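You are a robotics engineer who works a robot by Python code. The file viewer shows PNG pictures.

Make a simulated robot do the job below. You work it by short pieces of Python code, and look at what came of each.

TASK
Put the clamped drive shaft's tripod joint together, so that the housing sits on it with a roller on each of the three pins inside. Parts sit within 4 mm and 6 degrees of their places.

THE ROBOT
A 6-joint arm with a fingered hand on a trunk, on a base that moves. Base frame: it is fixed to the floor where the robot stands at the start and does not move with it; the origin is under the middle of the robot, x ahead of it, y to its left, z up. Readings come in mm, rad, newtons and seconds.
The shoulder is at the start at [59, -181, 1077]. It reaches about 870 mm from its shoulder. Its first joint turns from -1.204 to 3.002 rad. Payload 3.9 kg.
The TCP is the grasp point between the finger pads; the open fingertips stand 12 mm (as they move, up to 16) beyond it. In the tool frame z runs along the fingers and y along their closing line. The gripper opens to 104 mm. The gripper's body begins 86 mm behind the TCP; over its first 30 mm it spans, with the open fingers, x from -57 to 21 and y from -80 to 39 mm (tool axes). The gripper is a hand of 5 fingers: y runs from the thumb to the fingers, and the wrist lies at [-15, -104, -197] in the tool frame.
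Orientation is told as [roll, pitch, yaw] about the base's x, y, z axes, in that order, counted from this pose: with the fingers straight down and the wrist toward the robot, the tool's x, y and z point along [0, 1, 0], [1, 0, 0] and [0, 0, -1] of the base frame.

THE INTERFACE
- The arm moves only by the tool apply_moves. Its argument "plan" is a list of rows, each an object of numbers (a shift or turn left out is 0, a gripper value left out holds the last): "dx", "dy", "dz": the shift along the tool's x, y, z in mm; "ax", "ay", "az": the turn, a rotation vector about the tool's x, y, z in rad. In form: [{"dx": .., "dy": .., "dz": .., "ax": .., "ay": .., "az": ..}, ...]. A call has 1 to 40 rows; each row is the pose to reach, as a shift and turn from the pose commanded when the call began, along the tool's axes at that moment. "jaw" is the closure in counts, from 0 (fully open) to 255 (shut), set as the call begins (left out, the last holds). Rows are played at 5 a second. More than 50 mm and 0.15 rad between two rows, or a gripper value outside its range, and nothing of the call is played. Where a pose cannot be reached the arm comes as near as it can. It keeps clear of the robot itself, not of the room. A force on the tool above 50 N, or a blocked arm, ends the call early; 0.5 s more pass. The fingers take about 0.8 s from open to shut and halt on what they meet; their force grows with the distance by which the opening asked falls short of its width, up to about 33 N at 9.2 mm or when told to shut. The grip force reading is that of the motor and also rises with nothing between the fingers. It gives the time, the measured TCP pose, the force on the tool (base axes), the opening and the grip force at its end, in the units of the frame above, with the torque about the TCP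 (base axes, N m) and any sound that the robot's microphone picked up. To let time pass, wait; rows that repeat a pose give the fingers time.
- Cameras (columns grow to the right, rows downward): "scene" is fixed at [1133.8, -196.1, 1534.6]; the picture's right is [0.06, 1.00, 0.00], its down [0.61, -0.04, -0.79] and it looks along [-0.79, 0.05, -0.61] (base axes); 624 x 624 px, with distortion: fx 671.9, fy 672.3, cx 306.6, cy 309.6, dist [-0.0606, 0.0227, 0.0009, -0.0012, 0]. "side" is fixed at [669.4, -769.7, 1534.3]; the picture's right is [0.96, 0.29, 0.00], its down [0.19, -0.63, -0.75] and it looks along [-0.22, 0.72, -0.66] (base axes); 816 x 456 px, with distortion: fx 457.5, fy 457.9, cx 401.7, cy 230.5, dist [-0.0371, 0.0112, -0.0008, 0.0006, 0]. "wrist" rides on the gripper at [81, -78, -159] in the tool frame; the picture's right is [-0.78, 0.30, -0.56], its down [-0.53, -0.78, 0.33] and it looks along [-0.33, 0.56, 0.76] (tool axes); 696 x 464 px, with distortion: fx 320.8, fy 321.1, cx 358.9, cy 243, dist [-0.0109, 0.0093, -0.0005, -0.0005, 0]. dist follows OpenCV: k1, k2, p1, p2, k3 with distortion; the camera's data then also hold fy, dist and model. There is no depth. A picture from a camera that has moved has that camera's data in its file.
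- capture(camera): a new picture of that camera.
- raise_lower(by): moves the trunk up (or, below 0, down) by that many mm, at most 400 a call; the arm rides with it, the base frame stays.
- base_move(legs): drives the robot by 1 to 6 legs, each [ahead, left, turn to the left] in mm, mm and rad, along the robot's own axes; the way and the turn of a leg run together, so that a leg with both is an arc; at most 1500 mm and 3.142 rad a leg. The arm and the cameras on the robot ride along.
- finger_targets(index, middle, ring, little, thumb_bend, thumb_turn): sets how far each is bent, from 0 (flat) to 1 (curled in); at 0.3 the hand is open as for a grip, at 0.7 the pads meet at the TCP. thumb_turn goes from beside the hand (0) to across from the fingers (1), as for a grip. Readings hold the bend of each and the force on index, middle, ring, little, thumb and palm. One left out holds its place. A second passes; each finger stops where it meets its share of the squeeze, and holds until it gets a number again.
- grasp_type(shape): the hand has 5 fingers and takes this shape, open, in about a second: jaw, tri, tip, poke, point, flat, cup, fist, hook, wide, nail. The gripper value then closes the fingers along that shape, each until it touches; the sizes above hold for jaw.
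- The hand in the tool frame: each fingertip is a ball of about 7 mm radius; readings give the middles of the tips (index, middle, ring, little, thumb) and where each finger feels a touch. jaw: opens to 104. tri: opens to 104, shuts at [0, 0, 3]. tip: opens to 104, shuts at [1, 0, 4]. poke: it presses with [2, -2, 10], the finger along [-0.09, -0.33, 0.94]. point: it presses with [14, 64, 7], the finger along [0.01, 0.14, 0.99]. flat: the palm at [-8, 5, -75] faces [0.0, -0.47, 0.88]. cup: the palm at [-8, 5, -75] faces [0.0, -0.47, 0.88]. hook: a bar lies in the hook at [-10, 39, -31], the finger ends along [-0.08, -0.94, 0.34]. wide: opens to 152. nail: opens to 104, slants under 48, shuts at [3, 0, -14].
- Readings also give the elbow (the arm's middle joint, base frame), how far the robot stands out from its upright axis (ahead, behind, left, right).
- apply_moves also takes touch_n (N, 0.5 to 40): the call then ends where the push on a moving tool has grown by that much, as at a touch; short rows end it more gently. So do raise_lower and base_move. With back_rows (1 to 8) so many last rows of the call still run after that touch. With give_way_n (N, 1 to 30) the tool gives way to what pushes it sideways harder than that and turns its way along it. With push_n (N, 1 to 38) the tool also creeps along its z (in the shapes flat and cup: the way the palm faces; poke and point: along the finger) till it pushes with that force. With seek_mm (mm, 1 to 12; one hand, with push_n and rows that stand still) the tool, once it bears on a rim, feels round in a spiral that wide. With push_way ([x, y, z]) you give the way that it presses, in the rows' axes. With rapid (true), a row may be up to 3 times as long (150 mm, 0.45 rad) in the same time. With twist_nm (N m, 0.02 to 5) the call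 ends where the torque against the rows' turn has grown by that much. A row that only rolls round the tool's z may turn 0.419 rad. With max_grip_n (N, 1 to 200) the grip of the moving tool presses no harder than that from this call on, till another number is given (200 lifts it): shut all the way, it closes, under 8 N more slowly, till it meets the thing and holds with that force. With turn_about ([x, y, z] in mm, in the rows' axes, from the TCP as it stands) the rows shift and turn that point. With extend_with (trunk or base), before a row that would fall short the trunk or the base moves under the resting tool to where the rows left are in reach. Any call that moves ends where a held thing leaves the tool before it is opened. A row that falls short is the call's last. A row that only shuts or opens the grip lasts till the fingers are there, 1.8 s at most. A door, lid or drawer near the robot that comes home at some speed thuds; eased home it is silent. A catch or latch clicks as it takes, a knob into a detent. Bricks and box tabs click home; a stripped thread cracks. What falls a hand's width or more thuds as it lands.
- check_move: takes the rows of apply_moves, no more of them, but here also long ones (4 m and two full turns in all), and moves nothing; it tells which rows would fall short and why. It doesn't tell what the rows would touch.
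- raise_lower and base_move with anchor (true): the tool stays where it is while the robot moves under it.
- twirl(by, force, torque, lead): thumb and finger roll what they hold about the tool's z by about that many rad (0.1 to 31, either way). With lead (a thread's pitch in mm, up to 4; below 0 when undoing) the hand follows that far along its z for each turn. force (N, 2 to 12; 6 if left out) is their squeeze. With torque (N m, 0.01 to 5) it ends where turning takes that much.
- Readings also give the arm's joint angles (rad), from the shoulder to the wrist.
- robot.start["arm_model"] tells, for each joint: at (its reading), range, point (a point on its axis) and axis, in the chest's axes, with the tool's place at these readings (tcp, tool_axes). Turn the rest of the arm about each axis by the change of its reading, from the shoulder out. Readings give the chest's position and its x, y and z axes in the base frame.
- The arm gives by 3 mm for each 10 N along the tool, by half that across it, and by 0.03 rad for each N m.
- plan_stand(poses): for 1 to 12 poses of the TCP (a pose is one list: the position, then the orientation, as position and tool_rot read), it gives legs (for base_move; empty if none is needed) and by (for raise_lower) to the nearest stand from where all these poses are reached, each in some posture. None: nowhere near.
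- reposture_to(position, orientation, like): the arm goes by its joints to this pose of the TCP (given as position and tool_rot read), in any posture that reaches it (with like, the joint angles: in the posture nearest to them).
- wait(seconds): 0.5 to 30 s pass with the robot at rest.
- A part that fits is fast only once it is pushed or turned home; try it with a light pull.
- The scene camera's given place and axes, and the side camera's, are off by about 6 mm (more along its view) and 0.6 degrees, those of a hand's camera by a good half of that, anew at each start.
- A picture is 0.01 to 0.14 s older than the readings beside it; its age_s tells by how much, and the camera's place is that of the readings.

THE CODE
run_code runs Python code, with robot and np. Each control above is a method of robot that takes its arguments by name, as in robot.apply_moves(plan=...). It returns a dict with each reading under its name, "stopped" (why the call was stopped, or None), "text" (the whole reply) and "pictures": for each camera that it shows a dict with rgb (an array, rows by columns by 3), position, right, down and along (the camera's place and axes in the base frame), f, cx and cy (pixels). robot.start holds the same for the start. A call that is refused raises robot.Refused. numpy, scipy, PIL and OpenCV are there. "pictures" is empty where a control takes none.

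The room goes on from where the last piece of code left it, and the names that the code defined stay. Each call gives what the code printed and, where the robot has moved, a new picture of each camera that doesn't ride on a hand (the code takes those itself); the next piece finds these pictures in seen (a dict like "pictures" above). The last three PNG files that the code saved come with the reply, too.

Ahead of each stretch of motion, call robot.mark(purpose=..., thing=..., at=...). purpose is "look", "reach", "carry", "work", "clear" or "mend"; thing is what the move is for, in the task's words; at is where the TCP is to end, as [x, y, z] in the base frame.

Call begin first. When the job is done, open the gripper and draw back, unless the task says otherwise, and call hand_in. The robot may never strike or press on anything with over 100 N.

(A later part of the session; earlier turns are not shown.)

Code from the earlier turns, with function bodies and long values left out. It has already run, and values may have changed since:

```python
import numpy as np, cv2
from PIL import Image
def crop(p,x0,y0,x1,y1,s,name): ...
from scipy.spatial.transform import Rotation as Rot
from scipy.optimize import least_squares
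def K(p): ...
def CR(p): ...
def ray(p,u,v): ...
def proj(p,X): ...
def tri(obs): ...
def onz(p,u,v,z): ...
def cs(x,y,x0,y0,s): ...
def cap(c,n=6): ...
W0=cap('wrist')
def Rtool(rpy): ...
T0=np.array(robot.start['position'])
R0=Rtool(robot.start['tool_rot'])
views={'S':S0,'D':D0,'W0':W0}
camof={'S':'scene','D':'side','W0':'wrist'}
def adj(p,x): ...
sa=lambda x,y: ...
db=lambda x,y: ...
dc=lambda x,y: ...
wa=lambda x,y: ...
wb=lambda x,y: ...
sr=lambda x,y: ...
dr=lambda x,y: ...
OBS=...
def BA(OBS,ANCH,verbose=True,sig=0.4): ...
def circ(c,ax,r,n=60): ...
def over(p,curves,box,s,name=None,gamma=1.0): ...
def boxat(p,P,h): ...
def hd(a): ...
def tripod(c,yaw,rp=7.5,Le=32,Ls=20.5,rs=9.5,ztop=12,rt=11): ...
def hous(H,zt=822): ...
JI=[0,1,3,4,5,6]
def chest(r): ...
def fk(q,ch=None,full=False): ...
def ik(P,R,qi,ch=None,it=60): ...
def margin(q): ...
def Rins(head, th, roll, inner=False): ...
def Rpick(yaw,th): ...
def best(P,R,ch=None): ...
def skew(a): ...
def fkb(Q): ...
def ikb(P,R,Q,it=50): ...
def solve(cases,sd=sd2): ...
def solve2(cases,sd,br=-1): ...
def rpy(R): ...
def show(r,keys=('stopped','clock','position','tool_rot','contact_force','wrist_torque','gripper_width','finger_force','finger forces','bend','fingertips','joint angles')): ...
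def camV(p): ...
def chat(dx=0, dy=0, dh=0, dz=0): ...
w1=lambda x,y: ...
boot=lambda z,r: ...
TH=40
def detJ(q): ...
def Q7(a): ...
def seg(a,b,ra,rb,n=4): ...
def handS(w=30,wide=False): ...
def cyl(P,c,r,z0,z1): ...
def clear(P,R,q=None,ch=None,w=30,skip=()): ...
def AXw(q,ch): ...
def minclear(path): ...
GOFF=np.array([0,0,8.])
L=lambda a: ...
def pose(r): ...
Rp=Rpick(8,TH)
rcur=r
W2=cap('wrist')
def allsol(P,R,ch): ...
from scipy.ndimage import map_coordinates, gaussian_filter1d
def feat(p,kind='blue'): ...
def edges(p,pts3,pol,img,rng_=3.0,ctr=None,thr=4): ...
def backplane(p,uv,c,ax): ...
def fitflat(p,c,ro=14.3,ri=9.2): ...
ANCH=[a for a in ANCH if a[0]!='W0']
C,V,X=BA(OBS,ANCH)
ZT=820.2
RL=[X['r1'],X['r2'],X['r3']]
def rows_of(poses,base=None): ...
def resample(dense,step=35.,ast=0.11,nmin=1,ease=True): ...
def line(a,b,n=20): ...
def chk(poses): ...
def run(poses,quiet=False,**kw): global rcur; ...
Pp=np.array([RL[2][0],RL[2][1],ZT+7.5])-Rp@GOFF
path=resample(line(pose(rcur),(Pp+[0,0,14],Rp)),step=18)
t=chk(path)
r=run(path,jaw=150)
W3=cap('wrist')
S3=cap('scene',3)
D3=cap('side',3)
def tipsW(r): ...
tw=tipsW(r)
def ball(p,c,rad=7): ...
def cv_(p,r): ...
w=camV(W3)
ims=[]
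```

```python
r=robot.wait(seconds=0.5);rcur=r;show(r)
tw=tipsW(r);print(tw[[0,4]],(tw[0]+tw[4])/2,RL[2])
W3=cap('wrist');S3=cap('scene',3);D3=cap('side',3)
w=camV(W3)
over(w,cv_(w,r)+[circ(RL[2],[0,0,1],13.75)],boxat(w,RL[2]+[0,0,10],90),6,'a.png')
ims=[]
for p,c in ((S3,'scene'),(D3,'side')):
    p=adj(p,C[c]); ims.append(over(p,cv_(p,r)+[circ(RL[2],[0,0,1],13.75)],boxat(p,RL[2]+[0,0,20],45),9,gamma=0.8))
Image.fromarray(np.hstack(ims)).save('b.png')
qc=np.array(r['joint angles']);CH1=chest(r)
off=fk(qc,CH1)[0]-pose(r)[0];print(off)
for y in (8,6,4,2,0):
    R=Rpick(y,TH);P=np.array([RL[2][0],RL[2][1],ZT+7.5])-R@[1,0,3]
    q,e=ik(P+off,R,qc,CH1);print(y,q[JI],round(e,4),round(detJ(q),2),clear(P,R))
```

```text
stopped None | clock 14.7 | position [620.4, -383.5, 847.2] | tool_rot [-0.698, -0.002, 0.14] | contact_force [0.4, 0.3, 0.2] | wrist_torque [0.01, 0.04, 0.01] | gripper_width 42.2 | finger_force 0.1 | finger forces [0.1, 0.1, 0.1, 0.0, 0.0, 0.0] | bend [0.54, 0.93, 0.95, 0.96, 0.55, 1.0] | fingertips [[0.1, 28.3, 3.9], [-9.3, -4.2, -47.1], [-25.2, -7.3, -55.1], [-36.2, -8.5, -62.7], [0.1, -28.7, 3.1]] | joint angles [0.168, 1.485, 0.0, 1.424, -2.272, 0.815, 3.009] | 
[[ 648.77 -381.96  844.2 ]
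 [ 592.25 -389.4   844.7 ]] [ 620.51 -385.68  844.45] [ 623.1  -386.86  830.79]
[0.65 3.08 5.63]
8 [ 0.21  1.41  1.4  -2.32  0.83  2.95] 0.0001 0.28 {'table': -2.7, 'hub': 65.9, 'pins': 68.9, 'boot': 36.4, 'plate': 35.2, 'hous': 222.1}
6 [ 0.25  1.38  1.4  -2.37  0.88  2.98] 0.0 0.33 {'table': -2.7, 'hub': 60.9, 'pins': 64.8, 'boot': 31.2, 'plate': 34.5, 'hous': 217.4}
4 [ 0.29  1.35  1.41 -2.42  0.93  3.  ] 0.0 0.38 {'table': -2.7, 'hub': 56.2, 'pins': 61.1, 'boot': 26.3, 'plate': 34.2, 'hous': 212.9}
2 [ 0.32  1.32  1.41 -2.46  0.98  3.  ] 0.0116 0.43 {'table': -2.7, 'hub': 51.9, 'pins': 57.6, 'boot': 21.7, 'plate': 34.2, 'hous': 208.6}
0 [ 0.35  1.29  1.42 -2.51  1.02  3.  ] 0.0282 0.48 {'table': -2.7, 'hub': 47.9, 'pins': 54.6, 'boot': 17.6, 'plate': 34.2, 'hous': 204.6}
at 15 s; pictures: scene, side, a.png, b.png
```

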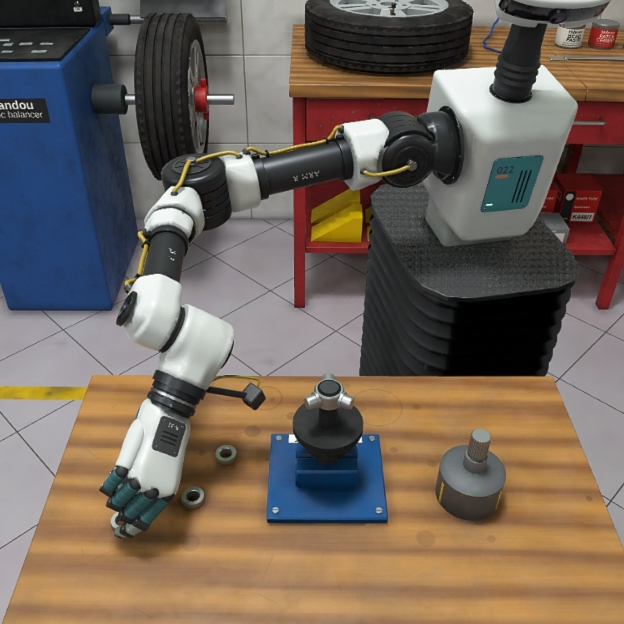

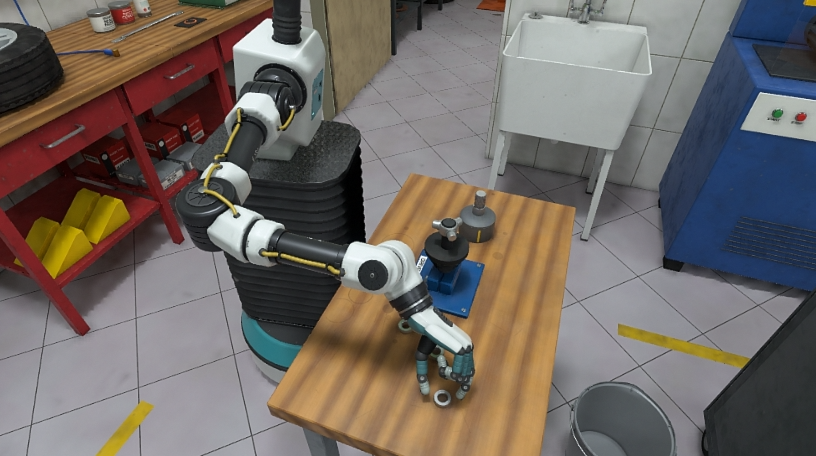

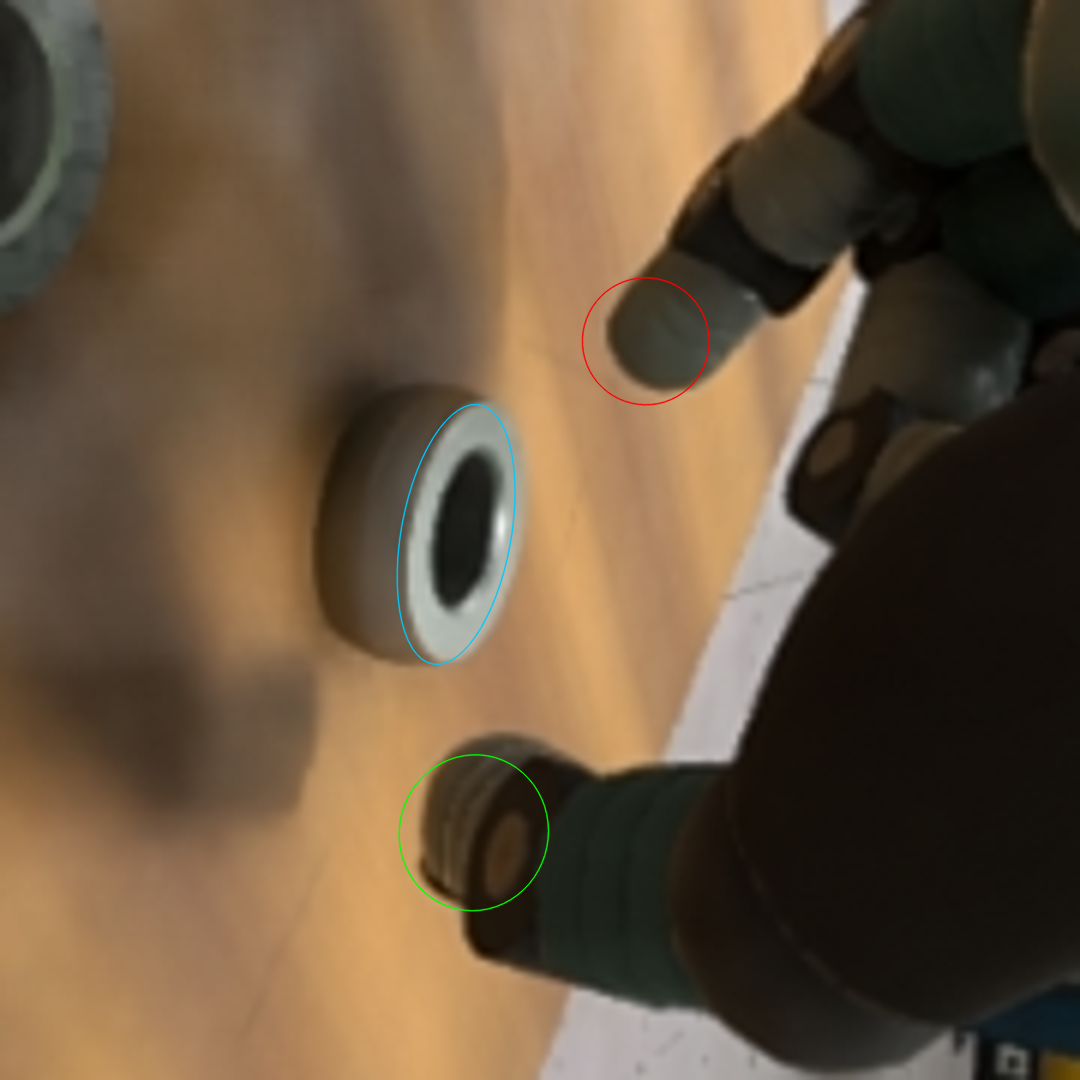

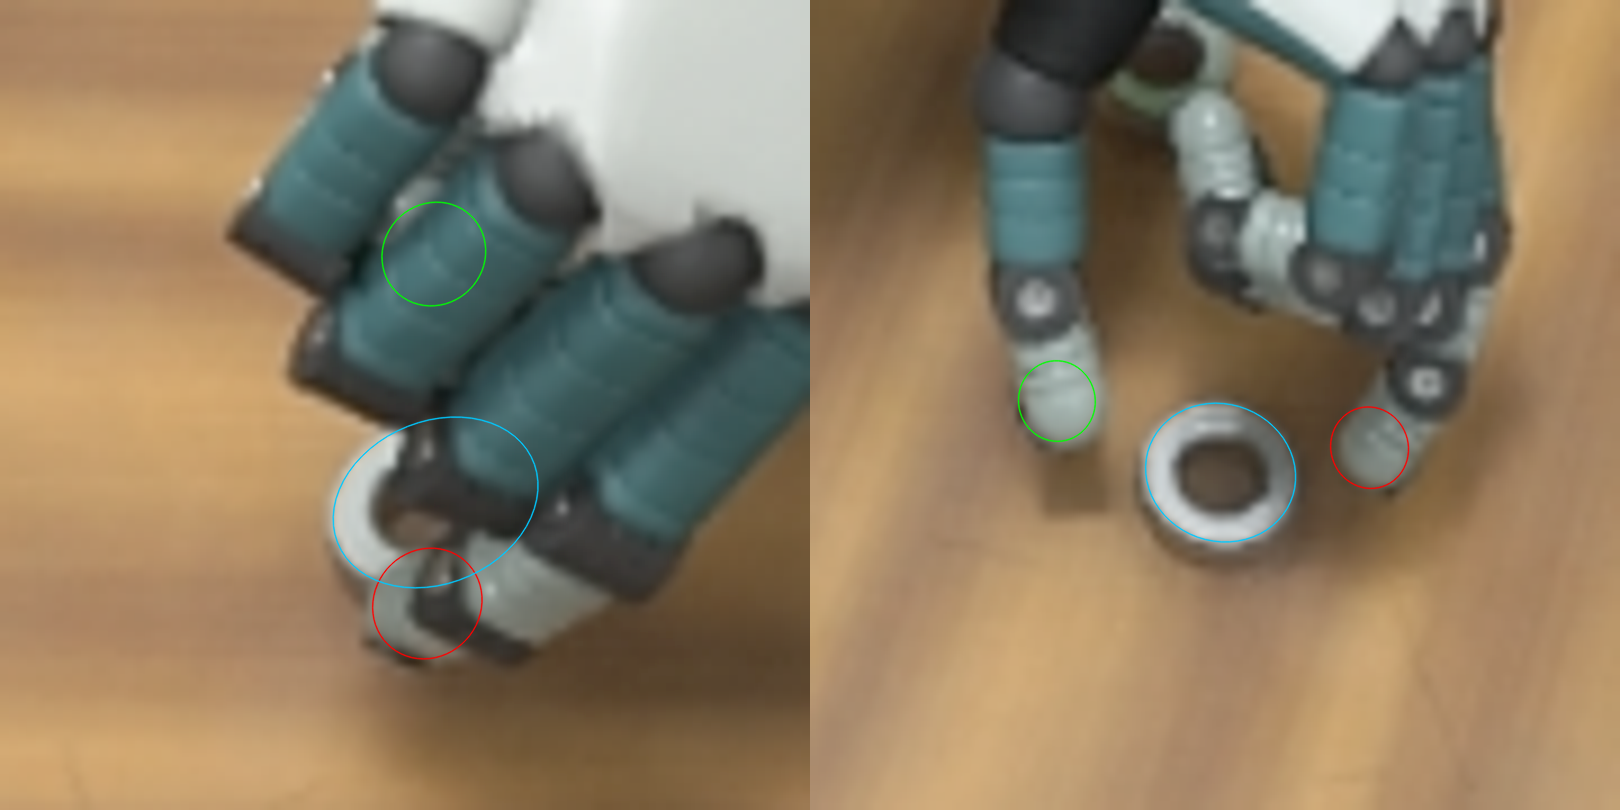

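```python
views['W3']=W3;camof['W3']='wrist'
b=boxat(w,RL[2]+[0,0,10],90)
def fitouter(p,c,ro=13.75):
    c=np.array(c,float); img=feat(p); ez=np.array([0,0,1.])
    for rg in (3,2,1.5):
        pts=circ(c,ez,ro);eo,n,_,ok=edges(p,pts,-1,img,rg)
        s=least_squares(lambda x:np.sum((proj(p,circ([x[0],x[1],c[2]],ez,x[2]))-eo)*n,1)[ok],[c[0],c[1],ro],loss='soft_l1',f_scale=0.3)
        c[:2]=s.x[:2];ro=s.x[2]
    return c,ro,np.std(s.fun)
f=fitouter(w,RL[2]);print(f)
OBS['r3']['W3']=tuple(proj(w,f[0])[0])
f2=fitflat(w,RL[1]);print(f2)
ANCH+=[('W3',tw[0],cs(662,335,b[0],b[1],6),1.0),('W3',tw[4],cs(498,813,b[0],b[1],6),1.5)]
views['D3']=D3;camof['D3']='side';views['S3']=S3;camof['S3']='scene'
bd=boxat(adj(D3,C['side']),RL[2]+[0,0,20],45)
ANCH+=[('D3',tw[0],cs(1375-810,452,bd[0],bd[1],9),0.7),('D3',tw[4],cs(1063-810,411,bd[0],bd[1],9),0.7)]
C,V,X=BA(OBS,ANCH)
```

```text
(array([ 624.76, -388.63,  830.79]), np.float64(13.881727486392428), np.float64(0.19816115162895045))
(array([ 592.86, -302.62,  830.84]), np.float64(13.86491675016869), np.float64(8.243051159930022), np.float64(0.31629214597649385))
scene [-0.34 -0.55  5.55] [-0.59 -0.21  0.34]
side [-1.72  1.73  0.17] [-0.11 -0.27 -0.29]
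wrist [-1.81  0.77 -4.09] [0.37 0.2  0.18]
top [ 564.9  -130.91  988.12] [0.81 0.73 0.76] {'S': [-0.2, -0.1], 'D': [0.0, 0.0], 'W0': [0.0, 0.0], 'W1': [-0.2, -0.2]}
s+- [ 619.82 -198.24  834.33] [0.83 0.78 0.84] {'S': [0.0, 0.0], 'D': [0.0, -0.2], 'W0': [0.1, 0.1]}
s++ [628.29 -70.26 834.36] [0.99 0.94 0.86] {'S': [0.1, 0.0], 'D': [-0.0, -0.0], 'W1': [0.1, 0.1]}
s-- [ 502.34 -190.57  834.4 ] [0.78 0.77 0.83] {'S': [0.1, 0.1], 'D': [-0.0, 0.1], 'W0': [-0.1, 0.0], 'W1': [0.1, 0.1]}
s-+ [510.5  -63.13 834.33] [0.93 0.92 0.86] {'S': [-0.1, 0.0], 'W0': [-0.1, -0.2], 'W1': [0.0, 0.1]}
htop [601.79  49.21 933.32] [1.11 1.05 1.03] {'S': [-0.0, -0.1], 'D': [0.0, 0.2], 'W1': [-0.0, -0.1]}
r1 [ 522.06 -262.34  830.84] [0.73 0.72 0.69] {'S': [-0.0, 0.1], 'D': [-0.1, -0.0], 'W0': [-0.1, -0.1], 'W1': [-0.0, 0.1]}
r2 [ 590.32 -301.9   830.84] [0.62 0.65 0.69] {'S': [-0.2, 0.1], 'D': [-0.0, -0.1], 'W0': [-0.1, -0.0], 'W1': [0.0, 0.0], 'W2': [-0.0, -0.0]}
r3 [ 621.55 -386.04  830.73] [0.59 0.67 0.6 ] {'S': [-0.0, 0.0], 'D': [0.0, -0.3], 'W0': [-0.1, 0.1], 'W2': [0.2, 0.0], 'W3': [-0.1, 0.0]}
k1 [ 510.87 -296.14  820.33] [0.72 0.72 0.85] {'S': [0.2, 0.2], 'D': [-0.0, 0.2], 'W0': [-0.1, 0.2], 'W1': [0.1, 0.1]}
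k2 [ 414.28 -197.66  820.3 ] [1.11 0.97 0.91] {'S': [0.2, 0.2], 'D': [-0.3, 0.2]}
c-- [ 345.45 -476.08  820.06] [0.85 0.82 0.9 ] {'S': [0.2, -0.6], 'D': [-0.1, 0.2], 'W0': [0.2, -0.4]}
c-+ [390.42 243.07 820.1 ] [1.95 2.03 0.93] {'S': [-0.2, -0.2], 'D': [0.5, -0.3]}
c+- [ 780.25 -502.97  818.36] [2.   1.75 1.53] {'W0': [-0.1, 0.4], 'W2': [0.2, -0.1]}
S [-0.37 -0.75]
S [-1.39  0.16]
S [ 0.54 -1.79]
S [0.64 1.09]
D [ 0.79 -0.  ]
D [-0.01  0.6 ]
W3 [-0.12 -0.34]
W3 [-0.81  1.24]
D3 [0.17 0.14]
D3 [ 0.   -0.52]
at 15 s; pictures: none, as the robot has not moved
```

```python
ZT=820.2; TC=X['top']-[0,0,12];H=X['htop'].copy();RL=[X['r1'],X['r2'],X['r3']]
GOFF=np.array([0.3,0,3.5])
Rp=Rpick(9.5,TH);Pp=np.array([RL[2][0],RL[2][1],ZT+7.0])-Rp@GOFF
a=pose(rcur)
path=[(np.r_[Pp[:2],Pp[2]+dz],Rp) for dz in (11,6,3,1,0,0,0)]
t=chk(path);print(t);assert t.startswith('every')
r=run(path,touch_n=3)
tw=tipsW(r);print(tw[[0,4]],(tw[0]+tw[4])/2,RL[2])
W4=cap('wrist');w=camV(W4)
over(w,cv_(w,r)+[circ(RL[2],[0,0,1],13.75),circ(RL[2]-[0,0,10.5],[0,0,1],13.75)],boxat(w,RL[2],65),8,'a.png',gamma=0.7)
```

```text
every row is in reach
fingertips at the last pose, as now bent (base frame): [[650.0, -381.0, 829.0], [614.0, -361.0, 873.0], [612.0, -368.0, 890.0], [612.0, -372.0, 902.0], [594.0, -390.0, 829.0]]
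clock: 16.3
position: [621.7, -382.8, 831.7]
tool_rot: [-0.707, 0.0, 0.167]
contact_force: [0.4, 0.7, 0.3]
mean force: [-0.28, -0.1, 0.08]
wrist_torque: [0.0, -0.02, 0.03]
gripper_width: 42.9
finger_force: 0.0
shape: tip
bend: [0.54, 0.93, 0.95, 0.96, 0.54, 1.0]
finger forces: [0.1, 0.0, 0.0, 0.0, 0.0, 0.0]
fingertips: [[0.1, 28.3, 3.9], [-9.3, -4.2, -47.1], [-25.2, -7.3, -55.1], [-36.2, -8.5, -62.7], [0.1, -28.7, 3.1]]
joint angles: [0.155, 1.452, 0.0, 1.414, -2.292, 0.782, 2.981]
elbow: [197.3, -295.0, 1049.2]
joints allow a turn about the tool's z of: [0.0, -1.571]
trunk travel left (down, up): [-197.0, 260.0]
robot x, y, heading: [42.3, 197.1, 0.137]
stands out: [546.0, 317.0, 284.0, 672.0]
chest position: [60.7, 194.2, 1092.1]
chest axes: [[0.9749, 0.1365, -0.1758], [-0.1379, 0.9904, 0.0045], [0.1747, 0.0199, 0.9844]]
[[ 650.01 -380.52  828.67]
 [ 593.72 -389.48  829.28]] [ 621.87 -385.    828.97] [ 621.55 -386.04  830.73]
at 16 s; pictures: scene, side, a.png
```

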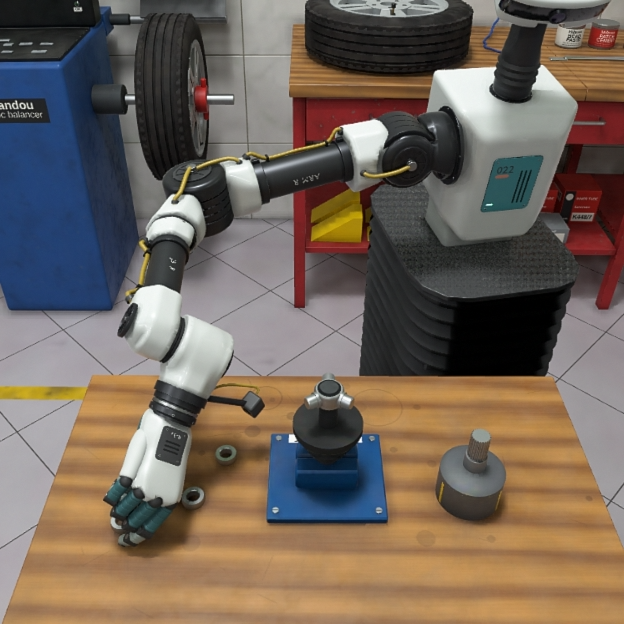

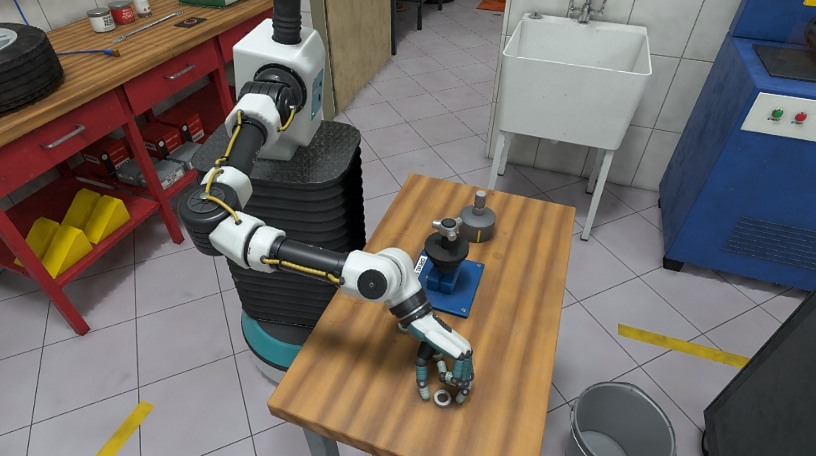

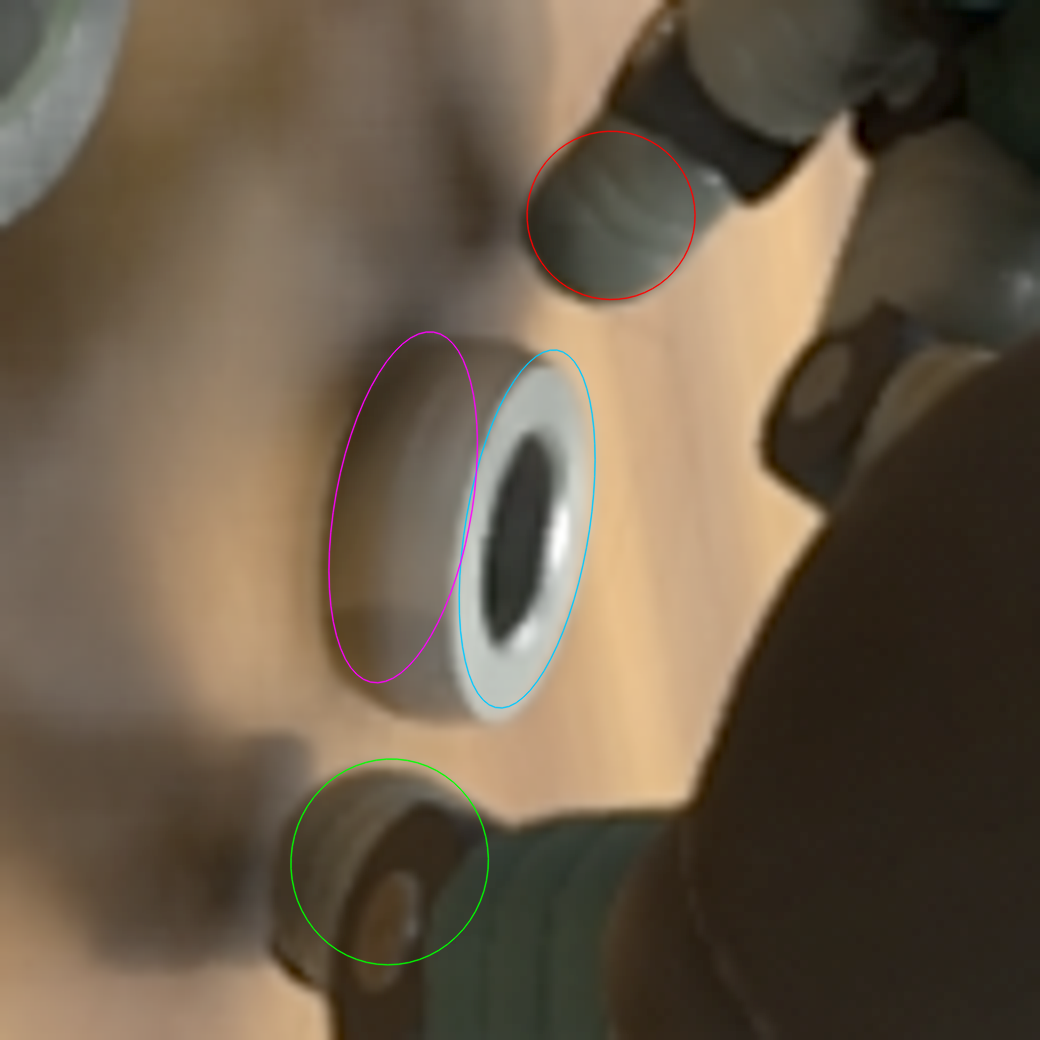

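```python
P,R=pose(rcur);print((W4['position']-P)@R,(CR(W4)@R).round(4))
path=[(P+[-0.8,-1.0,-1.4],R)]*2
r=run(path,jaw=255,max_grip_n=12)
r=robot.wait(seconds=0.5);rcur=r;show(r)
tw=tipsW(r);print(tw[[0,4]],(tw[0]+tw[4])/2,RL[2])
W5=cap('wrist');w=camV(W5);P,R=pose(rcur);print((W5['position']-P)@R,(CR(W5)@R).round(4))
over(w,cv_(w,r)+[circ(RL[2],[0,0,1],13.75),circ(RL[2]-[0,0,10.5],[0,0,1],13.75)],boxat(w,RL[2],65),8,'a.png',gamma=0.7)
D5=adj(cap('side',3),C['side']);over(D5,cv_(D5,r)+[circ(RL[2],[0,0,1],13.75)],boxat(D5,RL[2],35),12,'b.png')
```

```text
[  79.92  -79.33 -158.11] [[-0.78  0.3  -0.55]
 [-0.53 -0.78  0.33]
 [-0.33  0.56  0.76]]
clock: 17.2
position: [620.0, -384.7, 831.7]
tool_rot: [-0.707, 0.0, 0.167]
contact_force: [-0.2, 0.4, 3.3]
wrist_torque: [-0.03, -0.01, 0.0]
gripper_width: 27.4
finger_force: 0.1
shape: tip
bend: [0.58, 0.93, 0.95, 0.96, 0.6, 1.0]
finger forces: [2.1, 0.1, 0.0, 0.0, 1.9, 0.1]
fingertips: [[0.4, 22.0, 4.2], [-9.3, -4.2, -47.1], [-25.2, -7.3, -55.1], [-36.2, -8.5, -62.7], [-0.9, -22.2, 2.7]]
touch: [[1.9, 22.0, 11.2], -, -, -, [2.1, -23.6, 11.8]]
joint angles: [0.145, 1.457, 0.0, 1.41, -2.286, 0.771, 2.985]
elbow: [193.9, -293.2, 1047.6]
joints allow a turn about the tool's z of: [0.0, -1.571]
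trunk travel left (down, up): [-197.0, 260.0]
robot x, y, heading: [42.3, 197.2, 0.137]
stands out: [540.0, 317.0, 284.0, 673.0]
chest position: [60.2, 194.6, 1092.1]
chest axes: [[0.975, 0.1365, -0.1754], [-0.1379, 0.9904, 0.004], [0.1743, 0.0203, 0.9845]]
stopped None | clock 17.7 | position [620.3, -384.7, 831.9] | tool_rot [-0.707, -0.002, 0.167] | contact_force [0.7, 0.3, 2.7] | wrist_torque [-0.01, -0.07, 0.05] | gripper_width 23.3 | finger_force 11.5 | finger forces [11.2, 0.0, 0.0, 0.1, 9.4, 0.0] | bend [0.6, 0.95, 0.97, 0.98, 0.61, 1.0] | fingertips [[0.0, 19.4, 4.4], [-9.6, -4.3, -49.9], [-24.8, -7.4, -58.5], [-36.2, -7.9, -64.1], [-0.5, -19.3, 2.7]] | joint angles [0.145, 1.457, 0.0, 1.41, -2.286, 0.77, 2.985] | 
[[ 639.91 -384.29  828.59]
 [ 601.63 -390.01  830.13]] [ 620.77 -387.15  829.36] [ 621.55 -386.04  830.73]
[  81.15  -77.32 -158.05] [[-0.78  0.3  -0.56]
 [-0.53 -0.78  0.33]
 [-0.33  0.55  0.76]]
at 18 s; pictures: scene, side, a.png, b.png
```

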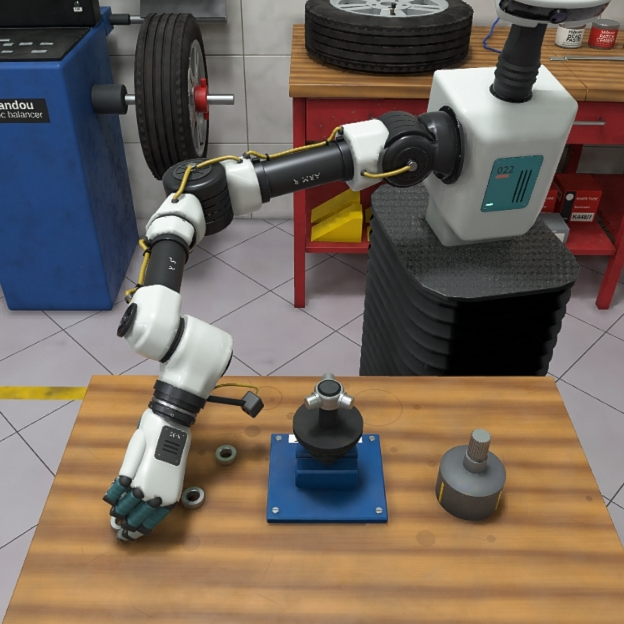

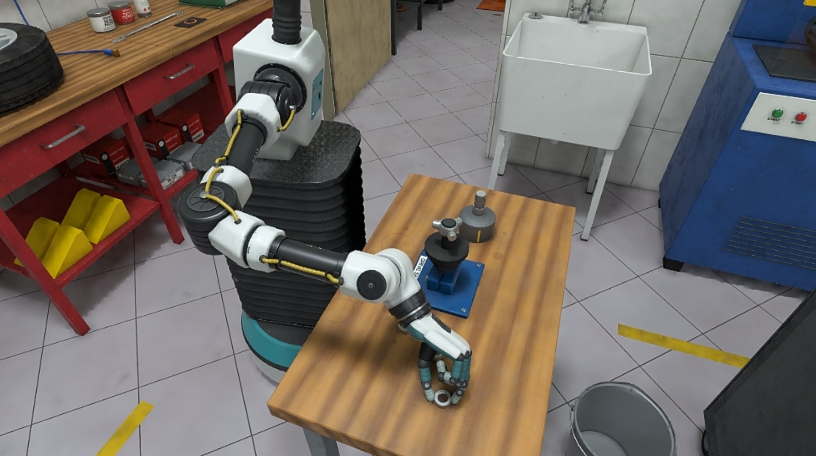

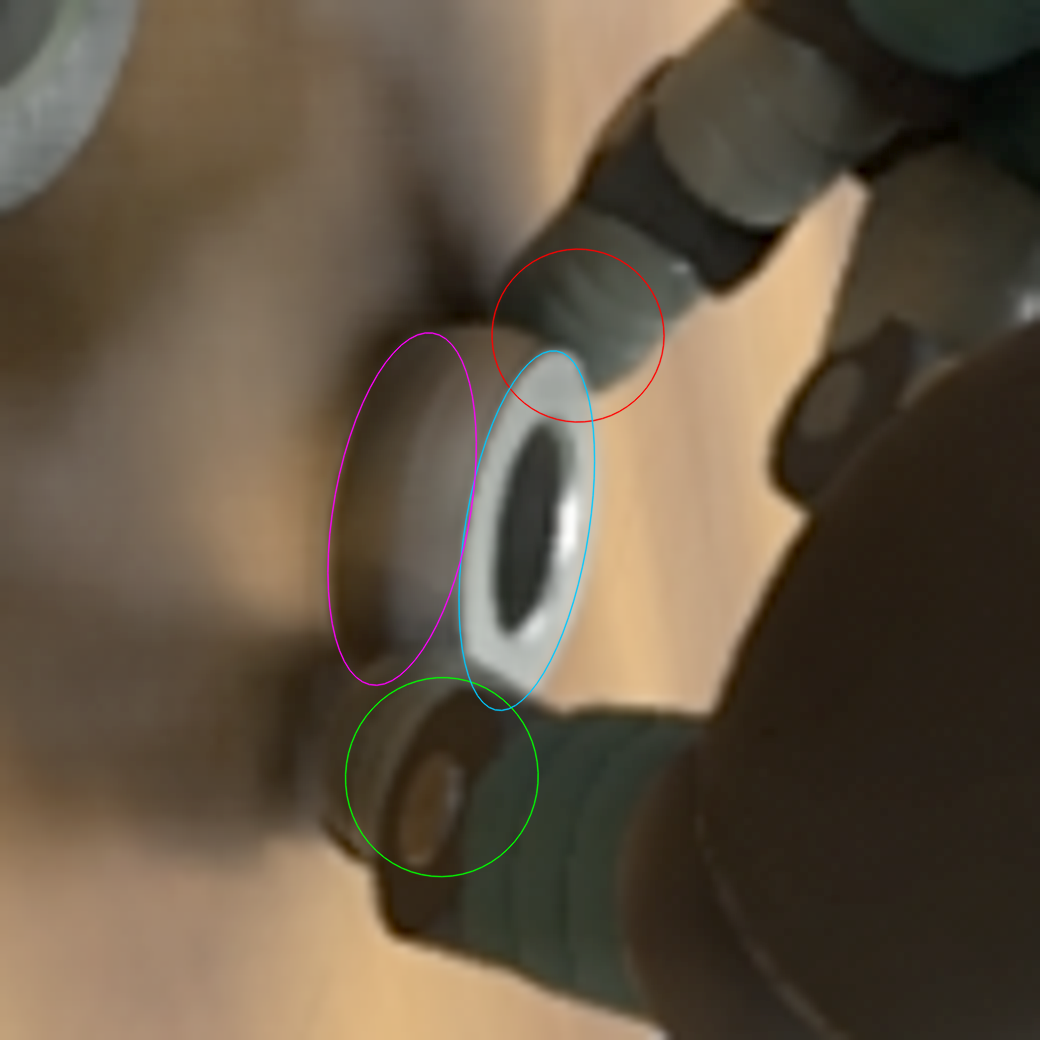

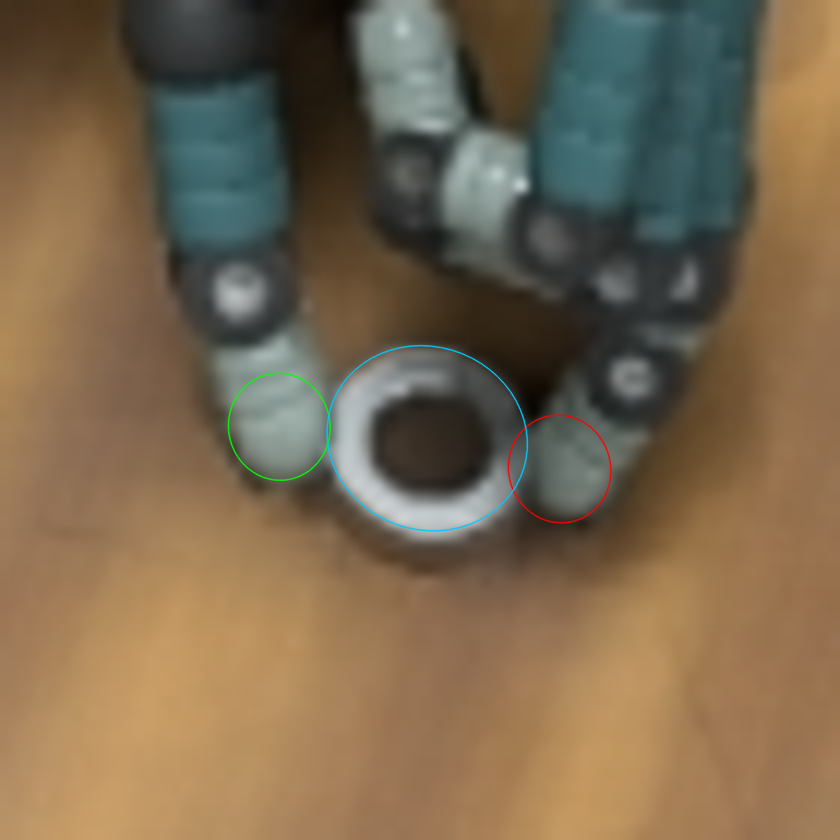

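```python
np.set_printoptions(precision=3)
P,R=pose(rcur)
for W_,(Pq,Rq) in ((W0,(T0,R0)),(W5,(P,R))):
    print((W_['position']-Pq)@Rq, Rot.from_matrix(CR(W_)@Rq).as_rotvec())
ws=[robot.capture(camera='wrist')['pictures']['wrist'] for i in range(3)]
for p in ws: print(p['position'],p['along'])
print(W5['position'],W5['along'])
np.set_printoptions(precision=2)
def orth(M):
    U,_,Vt=np.linalg.svd(M);return U@Vt
CAMR=orth(CR(W0)@R0+CR(W5)@R); CAMP=np.array([80.9,-78.0,-158.9])
def toolcam(p):
    q=dict(p);q['position']=CAMP;q['right'],q['down'],q['along']=CAMR;return adj(q,C['wrist'])
def w2t(p):
    # tool pose implied by the picture's own camera data
    Rt=orth(CR(p)).T@CAMR; return np.array(p['position'])-Rt@CAMP,Rt
Pt,Rt=w2t(W5);print(Pt-P)
rc=Rt.T@(RL[2]-[0,0,5.25]-Pt);ra=Rt.T@np.array([0,0,-1.]);print(rc,ra)
qc=np.array(rcur['joint angles']);CH1=chest(rcur)
def Rins2(head,roll,ra):
    R=Rins(head,TH,roll);a0=np.array([np.sin(np.radians(TH)),0,np.cos(np.radians(TH))])
    v=np.cross(ra,a0);ang=np.arctan2(np.linalg.norm(v),ra@a0)
    return R@Rot.from_rotvec(v/(np.linalg.norm(v)+1e-12)*ang).as_matrix()
def jpath(qa,Pa,Ra,qb,Pb,Rb,ch,n=40,bump=None):
    oa=Pa-fk(qa,ch)[0];ob=Pb-fk(qb,ch)[0]
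    ea=Rot.from_matrix(Ra@fk(qa,ch)[1].T).as_rotvec();eb=Rot.from_matrix(Rb@fk(qb,ch)[1].T).as_rotvec()
    out=[]
    for s in np.linspace(0,1,n):
        p,r_=fk(qa+(qb-qa)*s,ch)
        out.append((p+oa*(1-s)+ob*s+(bump(s) if bump else 0),Rot.from_rotvec(ea*(1-s)+eb*s).as_matrix()@r_))
    return out
def track(path,q,ch,w=30,skip=(),verbose=True):
    off=fk(q,ch)[0]-pose(rcur)[0];cl=[];info=[]
    for P,R in path:
        qn,e=ik(P+off,R,q,ch); info.append((e,margin(qn),detJ(qn),np.abs(qn-q).max()));q=qn;c=clear(P,R,q,ch,w,skip);cl.append(c)
        if verbose: print(P.round(),q[JI],np.round(info[-1],2),min(c,key=c.get),min(c.values()))
    return q,minclear(cl),np.array(info)
RB=Rins2(297,-30,ra);PB=TC+hd(297)*(30+5.25+22)-RB@rc
qB,e=ik(PB,RB,Q7([0.6,1.1,1.0,-0.8,1.5,2.4]),CH1);print(qB,e)
Pl=P+[0,0,30];ql,e=ik(Pl+fk(qc,CH1)[0]-P,R,qc,CH1);print(ql,e)
dense=jpath(ql,Pl,R,qB,PB,RB,CH1)
path=[(P+[0,0,z],R) for z in (4,12,21,30)]+resample(dense,step=30,ast=0.12)
q,mc,info=track(path,qc,CH1);print(mc);print(chk(path))
```

```text
[  80.798  -77.96  -159.617] [ 0.674 -0.672 -2.507]
[  81.151  -77.322 -158.049] [ 0.673 -0.67  -2.508]
[ 516.6 -235.5  899.2] [ 0.672 -0.647 -0.361]
[ 516.6 -235.5  899.2] [ 0.672 -0.647 -0.361]
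[ 516.6 -235.5  899.2] [ 0.672 -0.647 -0.361]
[ 516.6 -235.5  899.2] [ 0.672 -0.647 -0.361]
[ 0.55 -0.35 -0.85]
[2.79 0.52 4.94] [ 0.65 -0.    0.76]
[ 0.74  1.03  0.    0.8  -0.9   1.65  2.38] 1.1231698009376415e-05
[ 0.1   1.57  0.    1.42 -2.19  0.76  3.  ] 0.011449283294066009
[ 620. -385.  836.] [ 0.14  1.47  1.41 -2.27  0.77  2.99] [0.   0.02 0.2  0.01] table 2.6
[ 620. -385.  844.] [ 0.13  1.5   1.42 -2.25  0.77  2.99] [0.   0.01 0.17 0.03] table 10.6
[ 620. -385.  853.] [ 0.12  1.53  1.42 -2.22  0.76  3.  ] [0.   0.   0.14 0.03] table 19.6
[ 620. -385.  862.] [ 0.1   1.57  1.42 -2.19  0.76  3.  ] [0.01 0.   0.1  0.04] table 28.6
[ 616. -384.  858.] [ 0.13  1.55  1.4  -2.14  0.79  2.99] [0.   0.01 0.11 0.05] table 24.2
[ 610. -379.  852.] [ 0.17  1.51  1.36 -2.05  0.85  2.95] [0.   0.05 0.14 0.09] table 17.1
[ 605. -371.  846.] [ 0.21  1.48  1.32 -1.96  0.91  2.91] [0.   0.1  0.18 0.09] table 10.8
[ 601. -360.  842.] [ 0.25  1.44  1.28 -1.88  0.96  2.86] [0.   0.14 0.22 0.09] table 6.2
[ 599. -346.  840.] [ 0.29  1.41  1.24 -1.79  1.02  2.82] [0.   0.18 0.26 0.08] table 3.7
[ 597. -330.  841.] [ 0.33  1.38  1.2  -1.71  1.08  2.78] [0.   0.22 0.3  0.08] table 3.9
[ 597. -314.  844.] [ 0.37  1.34  1.16 -1.63  1.13  2.74] [0.   0.26 0.35 0.08] table 6.9
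[ 597. -297.  849.] [ 0.41  1.31  1.13 -1.55  1.18  2.71] [0.   0.29 0.39 0.08] table 12.6
[ 598. -280.  857.] [ 0.44  1.28  1.09 -1.48  1.24  2.67] [0.   0.33 0.43 0.08] table 21.1
[ 599. -264.  867.] [ 0.48  1.25  1.06 -1.4   1.29  2.63] [0.   0.37 0.48 0.07] table 32.1
[ 600. -249.  879.] [ 0.52  1.22  1.03 -1.33  1.34  2.6 ] [0.   0.4  0.51 0.07] plate 34.9
[ 600. -235.  892.] [ 0.55  1.19  0.99 -1.26  1.39  2.56] [0.   0.44 0.55 0.07] plate 42.3
[ 600. -223.  907.] [ 0.59  1.16  0.96 -1.19  1.43  2.53] [0.   0.47 0.58 0.07] boot 45.4
[ 599. -212.  922.] [ 0.62  1.13  0.93 -1.12  1.48  2.5 ] [0.   0.5  0.61 0.07] boot 34.8
[ 598. -203.  938.] [ 0.66  1.1   0.9  -1.05  1.53  2.47] [0.   0.48 0.63 0.07] boot 25.6
[ 596. -195.  954.] [ 0.69  1.08  0.87 -0.98  1.57  2.43] [0.   0.44 0.64 0.07] boot 20.0
[ 594. -189.  970.] [ 0.72  1.05  0.84 -0.92  1.61  2.4 ] [0.   0.39 0.66 0.07] pins 24.1
[ 593. -187.  977.] [ 0.73  1.04  0.83 -0.89  1.63  2.39] [0.   0.37 0.66 0.03] pins 21.3
{'table': 2.6, 'hub': 35.3, 'pins': 21.3, 'boot': 20.0, 'plate': 34.9, 'hous': 198.0}
every row is in reach
fingertips at the last pose, as now bent (base frame): [[609.0, -177.0, 984.0], [599.0, -234.0, 996.0], [607.0, -248.0, 988.0], [614.0, -258.0, 984.0], [580.0, -193.0, 964.0]]
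at 18 s; pictures: scene, side
```

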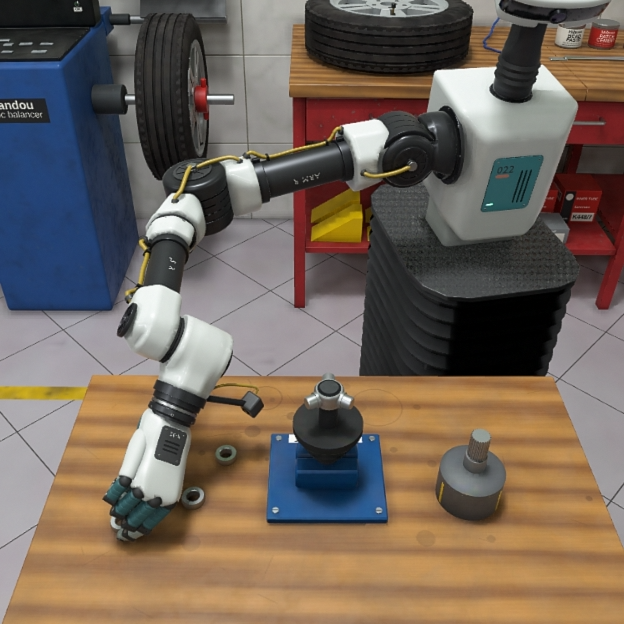

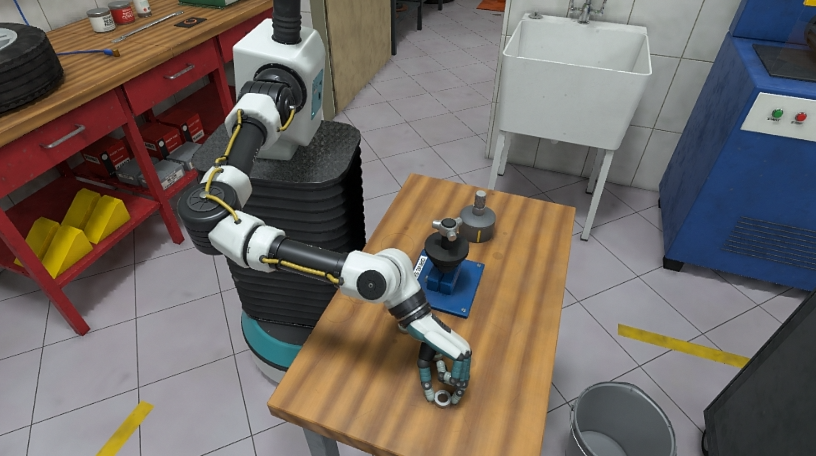

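```python
from scipy.special import comb
def bez(ctrl,s):
    n=len(ctrl)-1; return sum(comb(n,i)*s**i*(1-s)**(n-i)*np.array(c,float) for i,c in enumerate(ctrl))
def curve(ctrl,Rs):
    n=len(Rs); return [(bez(ctrl,s),Rr) for s,Rr in zip(np.linspace(0,1,n),Rs)]
P1=P+[0,0,12]
dense=jpath(qc,P,R,qB,PB,RB,CH1,60)
dense=curve([P1,P1+[0,5,90],PB+hd(297)*70+[0,0,-10],PB],[d[1] for d in dense])
path=[(P+[0,0,4],R),(P1,R)]+resample(dense,step=30,ast=0.12)
q,mc,info=track(path,qc,CH1);print(mc);t=chk(path);print(t)
assert t.startswith('every') and info[:,0].max()<0.005 and info[:,2].min()>0.08
robot.mark(purpose='carry',thing='first roller onto its pin',at=L(TC+hd(297)*24-RB@rc))
r=run(path)
W6=cap('wrist');S6=cap('scene');D6=cap('side');r6=r
def ringc(c,a,T=10.5): return [(circ(c-a*T/2,a,13.75),3),(circ(c-a*T/2,a,8.85),3),(circ(c+a*T/2,a,13.75),4)]
def look3(W_,S_,D_,r,yaw=57,h=60):
    w=camV(W_);Pt,Rt=w2t(W_)
    cv=tripod(TC,yaw,8,30,18.5)+ringc(Pt+Rt@rc,Rt@ra)
    c=(TC+Pt)/2
    over(w,cv,boxat(w,c,h+25),6,'a.png',gamma=0.75)
    ims=[]
    for p,cn in ((S_,'scene'),(D_,'side')):
        p=adj(p,C[cn]);ims.append(over(p,cv,boxat(p,c,45),10,gamma=0.8))
    Image.fromarray(np.hstack(ims)).save('b.png')
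look3(W6,S6,D6,r)
```

```text
[ 620. -385.  836.] [ 0.14  1.47  1.41 -2.27  0.77  2.99] [0.   0.02 0.2  0.01] table 2.6
[ 620. -385.  844.] [ 0.13  1.5   1.42 -2.25  0.77  2.99] [0.   0.01 0.17 0.03] table 10.6
[ 620. -384.  854.] [ 0.22  1.46  1.38 -2.19  0.85  2.92] [0.   0.08 0.21 0.08] table 20.5
[ 620. -379.  870.] [ 0.37  1.4   1.33 -2.13  0.99  2.83] [0.   0.18 0.31 0.15] table 35.8
[ 620. -372.  885.] [ 0.51  1.34  1.27 -2.1   1.13  2.76] [0.   0.24 0.42 0.14] pins 47.5
[ 620. -363.  898.] [ 0.64  1.29  1.2  -2.08  1.26  2.72] [0.   0.29 0.52 0.13] pins 56.8
[ 620. -352.  910.] [ 0.75  1.25  1.14 -2.06  1.36  2.69] [0.   0.32 0.6  0.11] pins 73.1
[ 620. -339.  921.] [ 0.84  1.21  1.07 -2.03  1.45  2.66] [0.   0.34 0.66 0.09] table 83.8
[ 619. -326.  930.] [ 0.91  1.19  1.01 -1.99  1.52  2.65] [0.   0.35 0.69 0.07] table 93.1
[ 619. -311.  938.] [ 0.95  1.17  0.95 -1.93  1.57  2.64] [0.   0.37 0.7  0.06] table 101.7
[ 617. -297.  946.] [ 0.98  1.15  0.9  -1.85  1.6   2.63] [0.   0.38 0.7  0.08] table 109.5
[ 616. -282.  952.] [ 0.99  1.14  0.86 -1.76  1.63  2.62] [0.   0.38 0.69 0.09] boot 107.1
[ 614. -267.  957.] [ 0.98  1.13  0.83 -1.65  1.64  2.6 ] [0.   0.37 0.67 0.11] boot 93.5
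[ 612. -253.  962.] [ 0.95  1.13  0.82 -1.54  1.65  2.59] [0.   0.36 0.66 0.12] boot 80.3
[ 609. -239.  966.] [ 0.92  1.12  0.81 -1.41  1.64  2.57] [0.   0.36 0.65 0.12] boot 67.9
[ 606. -226.  969.] [ 0.87  1.1   0.8  -1.29  1.64  2.54] [0.   0.37 0.64 0.13] boot 56.4
[ 603. -213.  972.] [ 0.83  1.09  0.81 -1.16  1.63  2.5 ] [0.   0.37 0.64 0.12] boot 46.0
[ 599. -202.  974.] [ 0.79  1.07  0.81 -1.04  1.63  2.46] [0.   0.38 0.64 0.12] pins 37.0
[ 594. -191.  976.] [ 0.75  1.05  0.82 -0.93  1.63  2.41] [0.   0.38 0.65 0.11] pins 25.6
[ 593. -187.  977.] [ 0.73  1.04  0.83 -0.89  1.63  2.39] [0.   0.37 0.66 0.04] pins 21.3
{'table': 2.6, 'hub': 35.3, 'pins': 21.3, 'boot': 28.2, 'plate': 39.5, 'hous': 201.8}
every row is in reach
fingertips at the last pose, as now bent (base frame): [[609.0, -177.0, 984.0], [599.0, -234.0, 996.0], [607.0, -248.0, 988.0], [614.0, -258.0, 984.0], [580.0, -193.0, 964.0]]
clock: 19.0
position: [621.5, -385.8, 845.3]
tool_rot: [-0.668, 0.008, 0.147]
contact_force: [0.7, 0.1, -0.8]
wrist_torque: [0.03, 0.01, -0.02]
gripper_width: 12.1
finger_force: 10.8
shape: tip
bend: [0.71, 0.99, 1.0, 1.0, 0.66, 1.0]
finger forces: [0.0, 0.1, 0.0, 0.0, 0.0, 0.0]
fingertips: [[1.9, 6.0, 2.4], [-8.5, -3.1, -56.5], [-25.7, -5.4, -63.1], [-37.7, -7.0, -68.2], [0.7, -5.6, 1.3]]
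joint angles: [0.202, 1.456, 0.0, 1.388, -2.227, 0.827, 2.93]
elbow: [195.4, -299.9, 1047.0]
joints allow a turn about the tool's z of: [0.0, -1.571]
trunk travel left (down, up): [-198.0, 259.0]
robot x, y, heading: [42.3, 197.1, 0.137]
stands out: [538.0, 317.0, 284.0, 676.0]
chest position: [60.6, 194.2, 1092.1]
chest axes: [[0.9749, 0.1365, -0.1758], [-0.1379, 0.9904, 0.0045], [0.1747, 0.0199, 0.9844]]
stopped in row 4: the held thing left the tool; the commanded pose is now the measured one
at 19 s; pictures: scene, side, a.png, b.png
```

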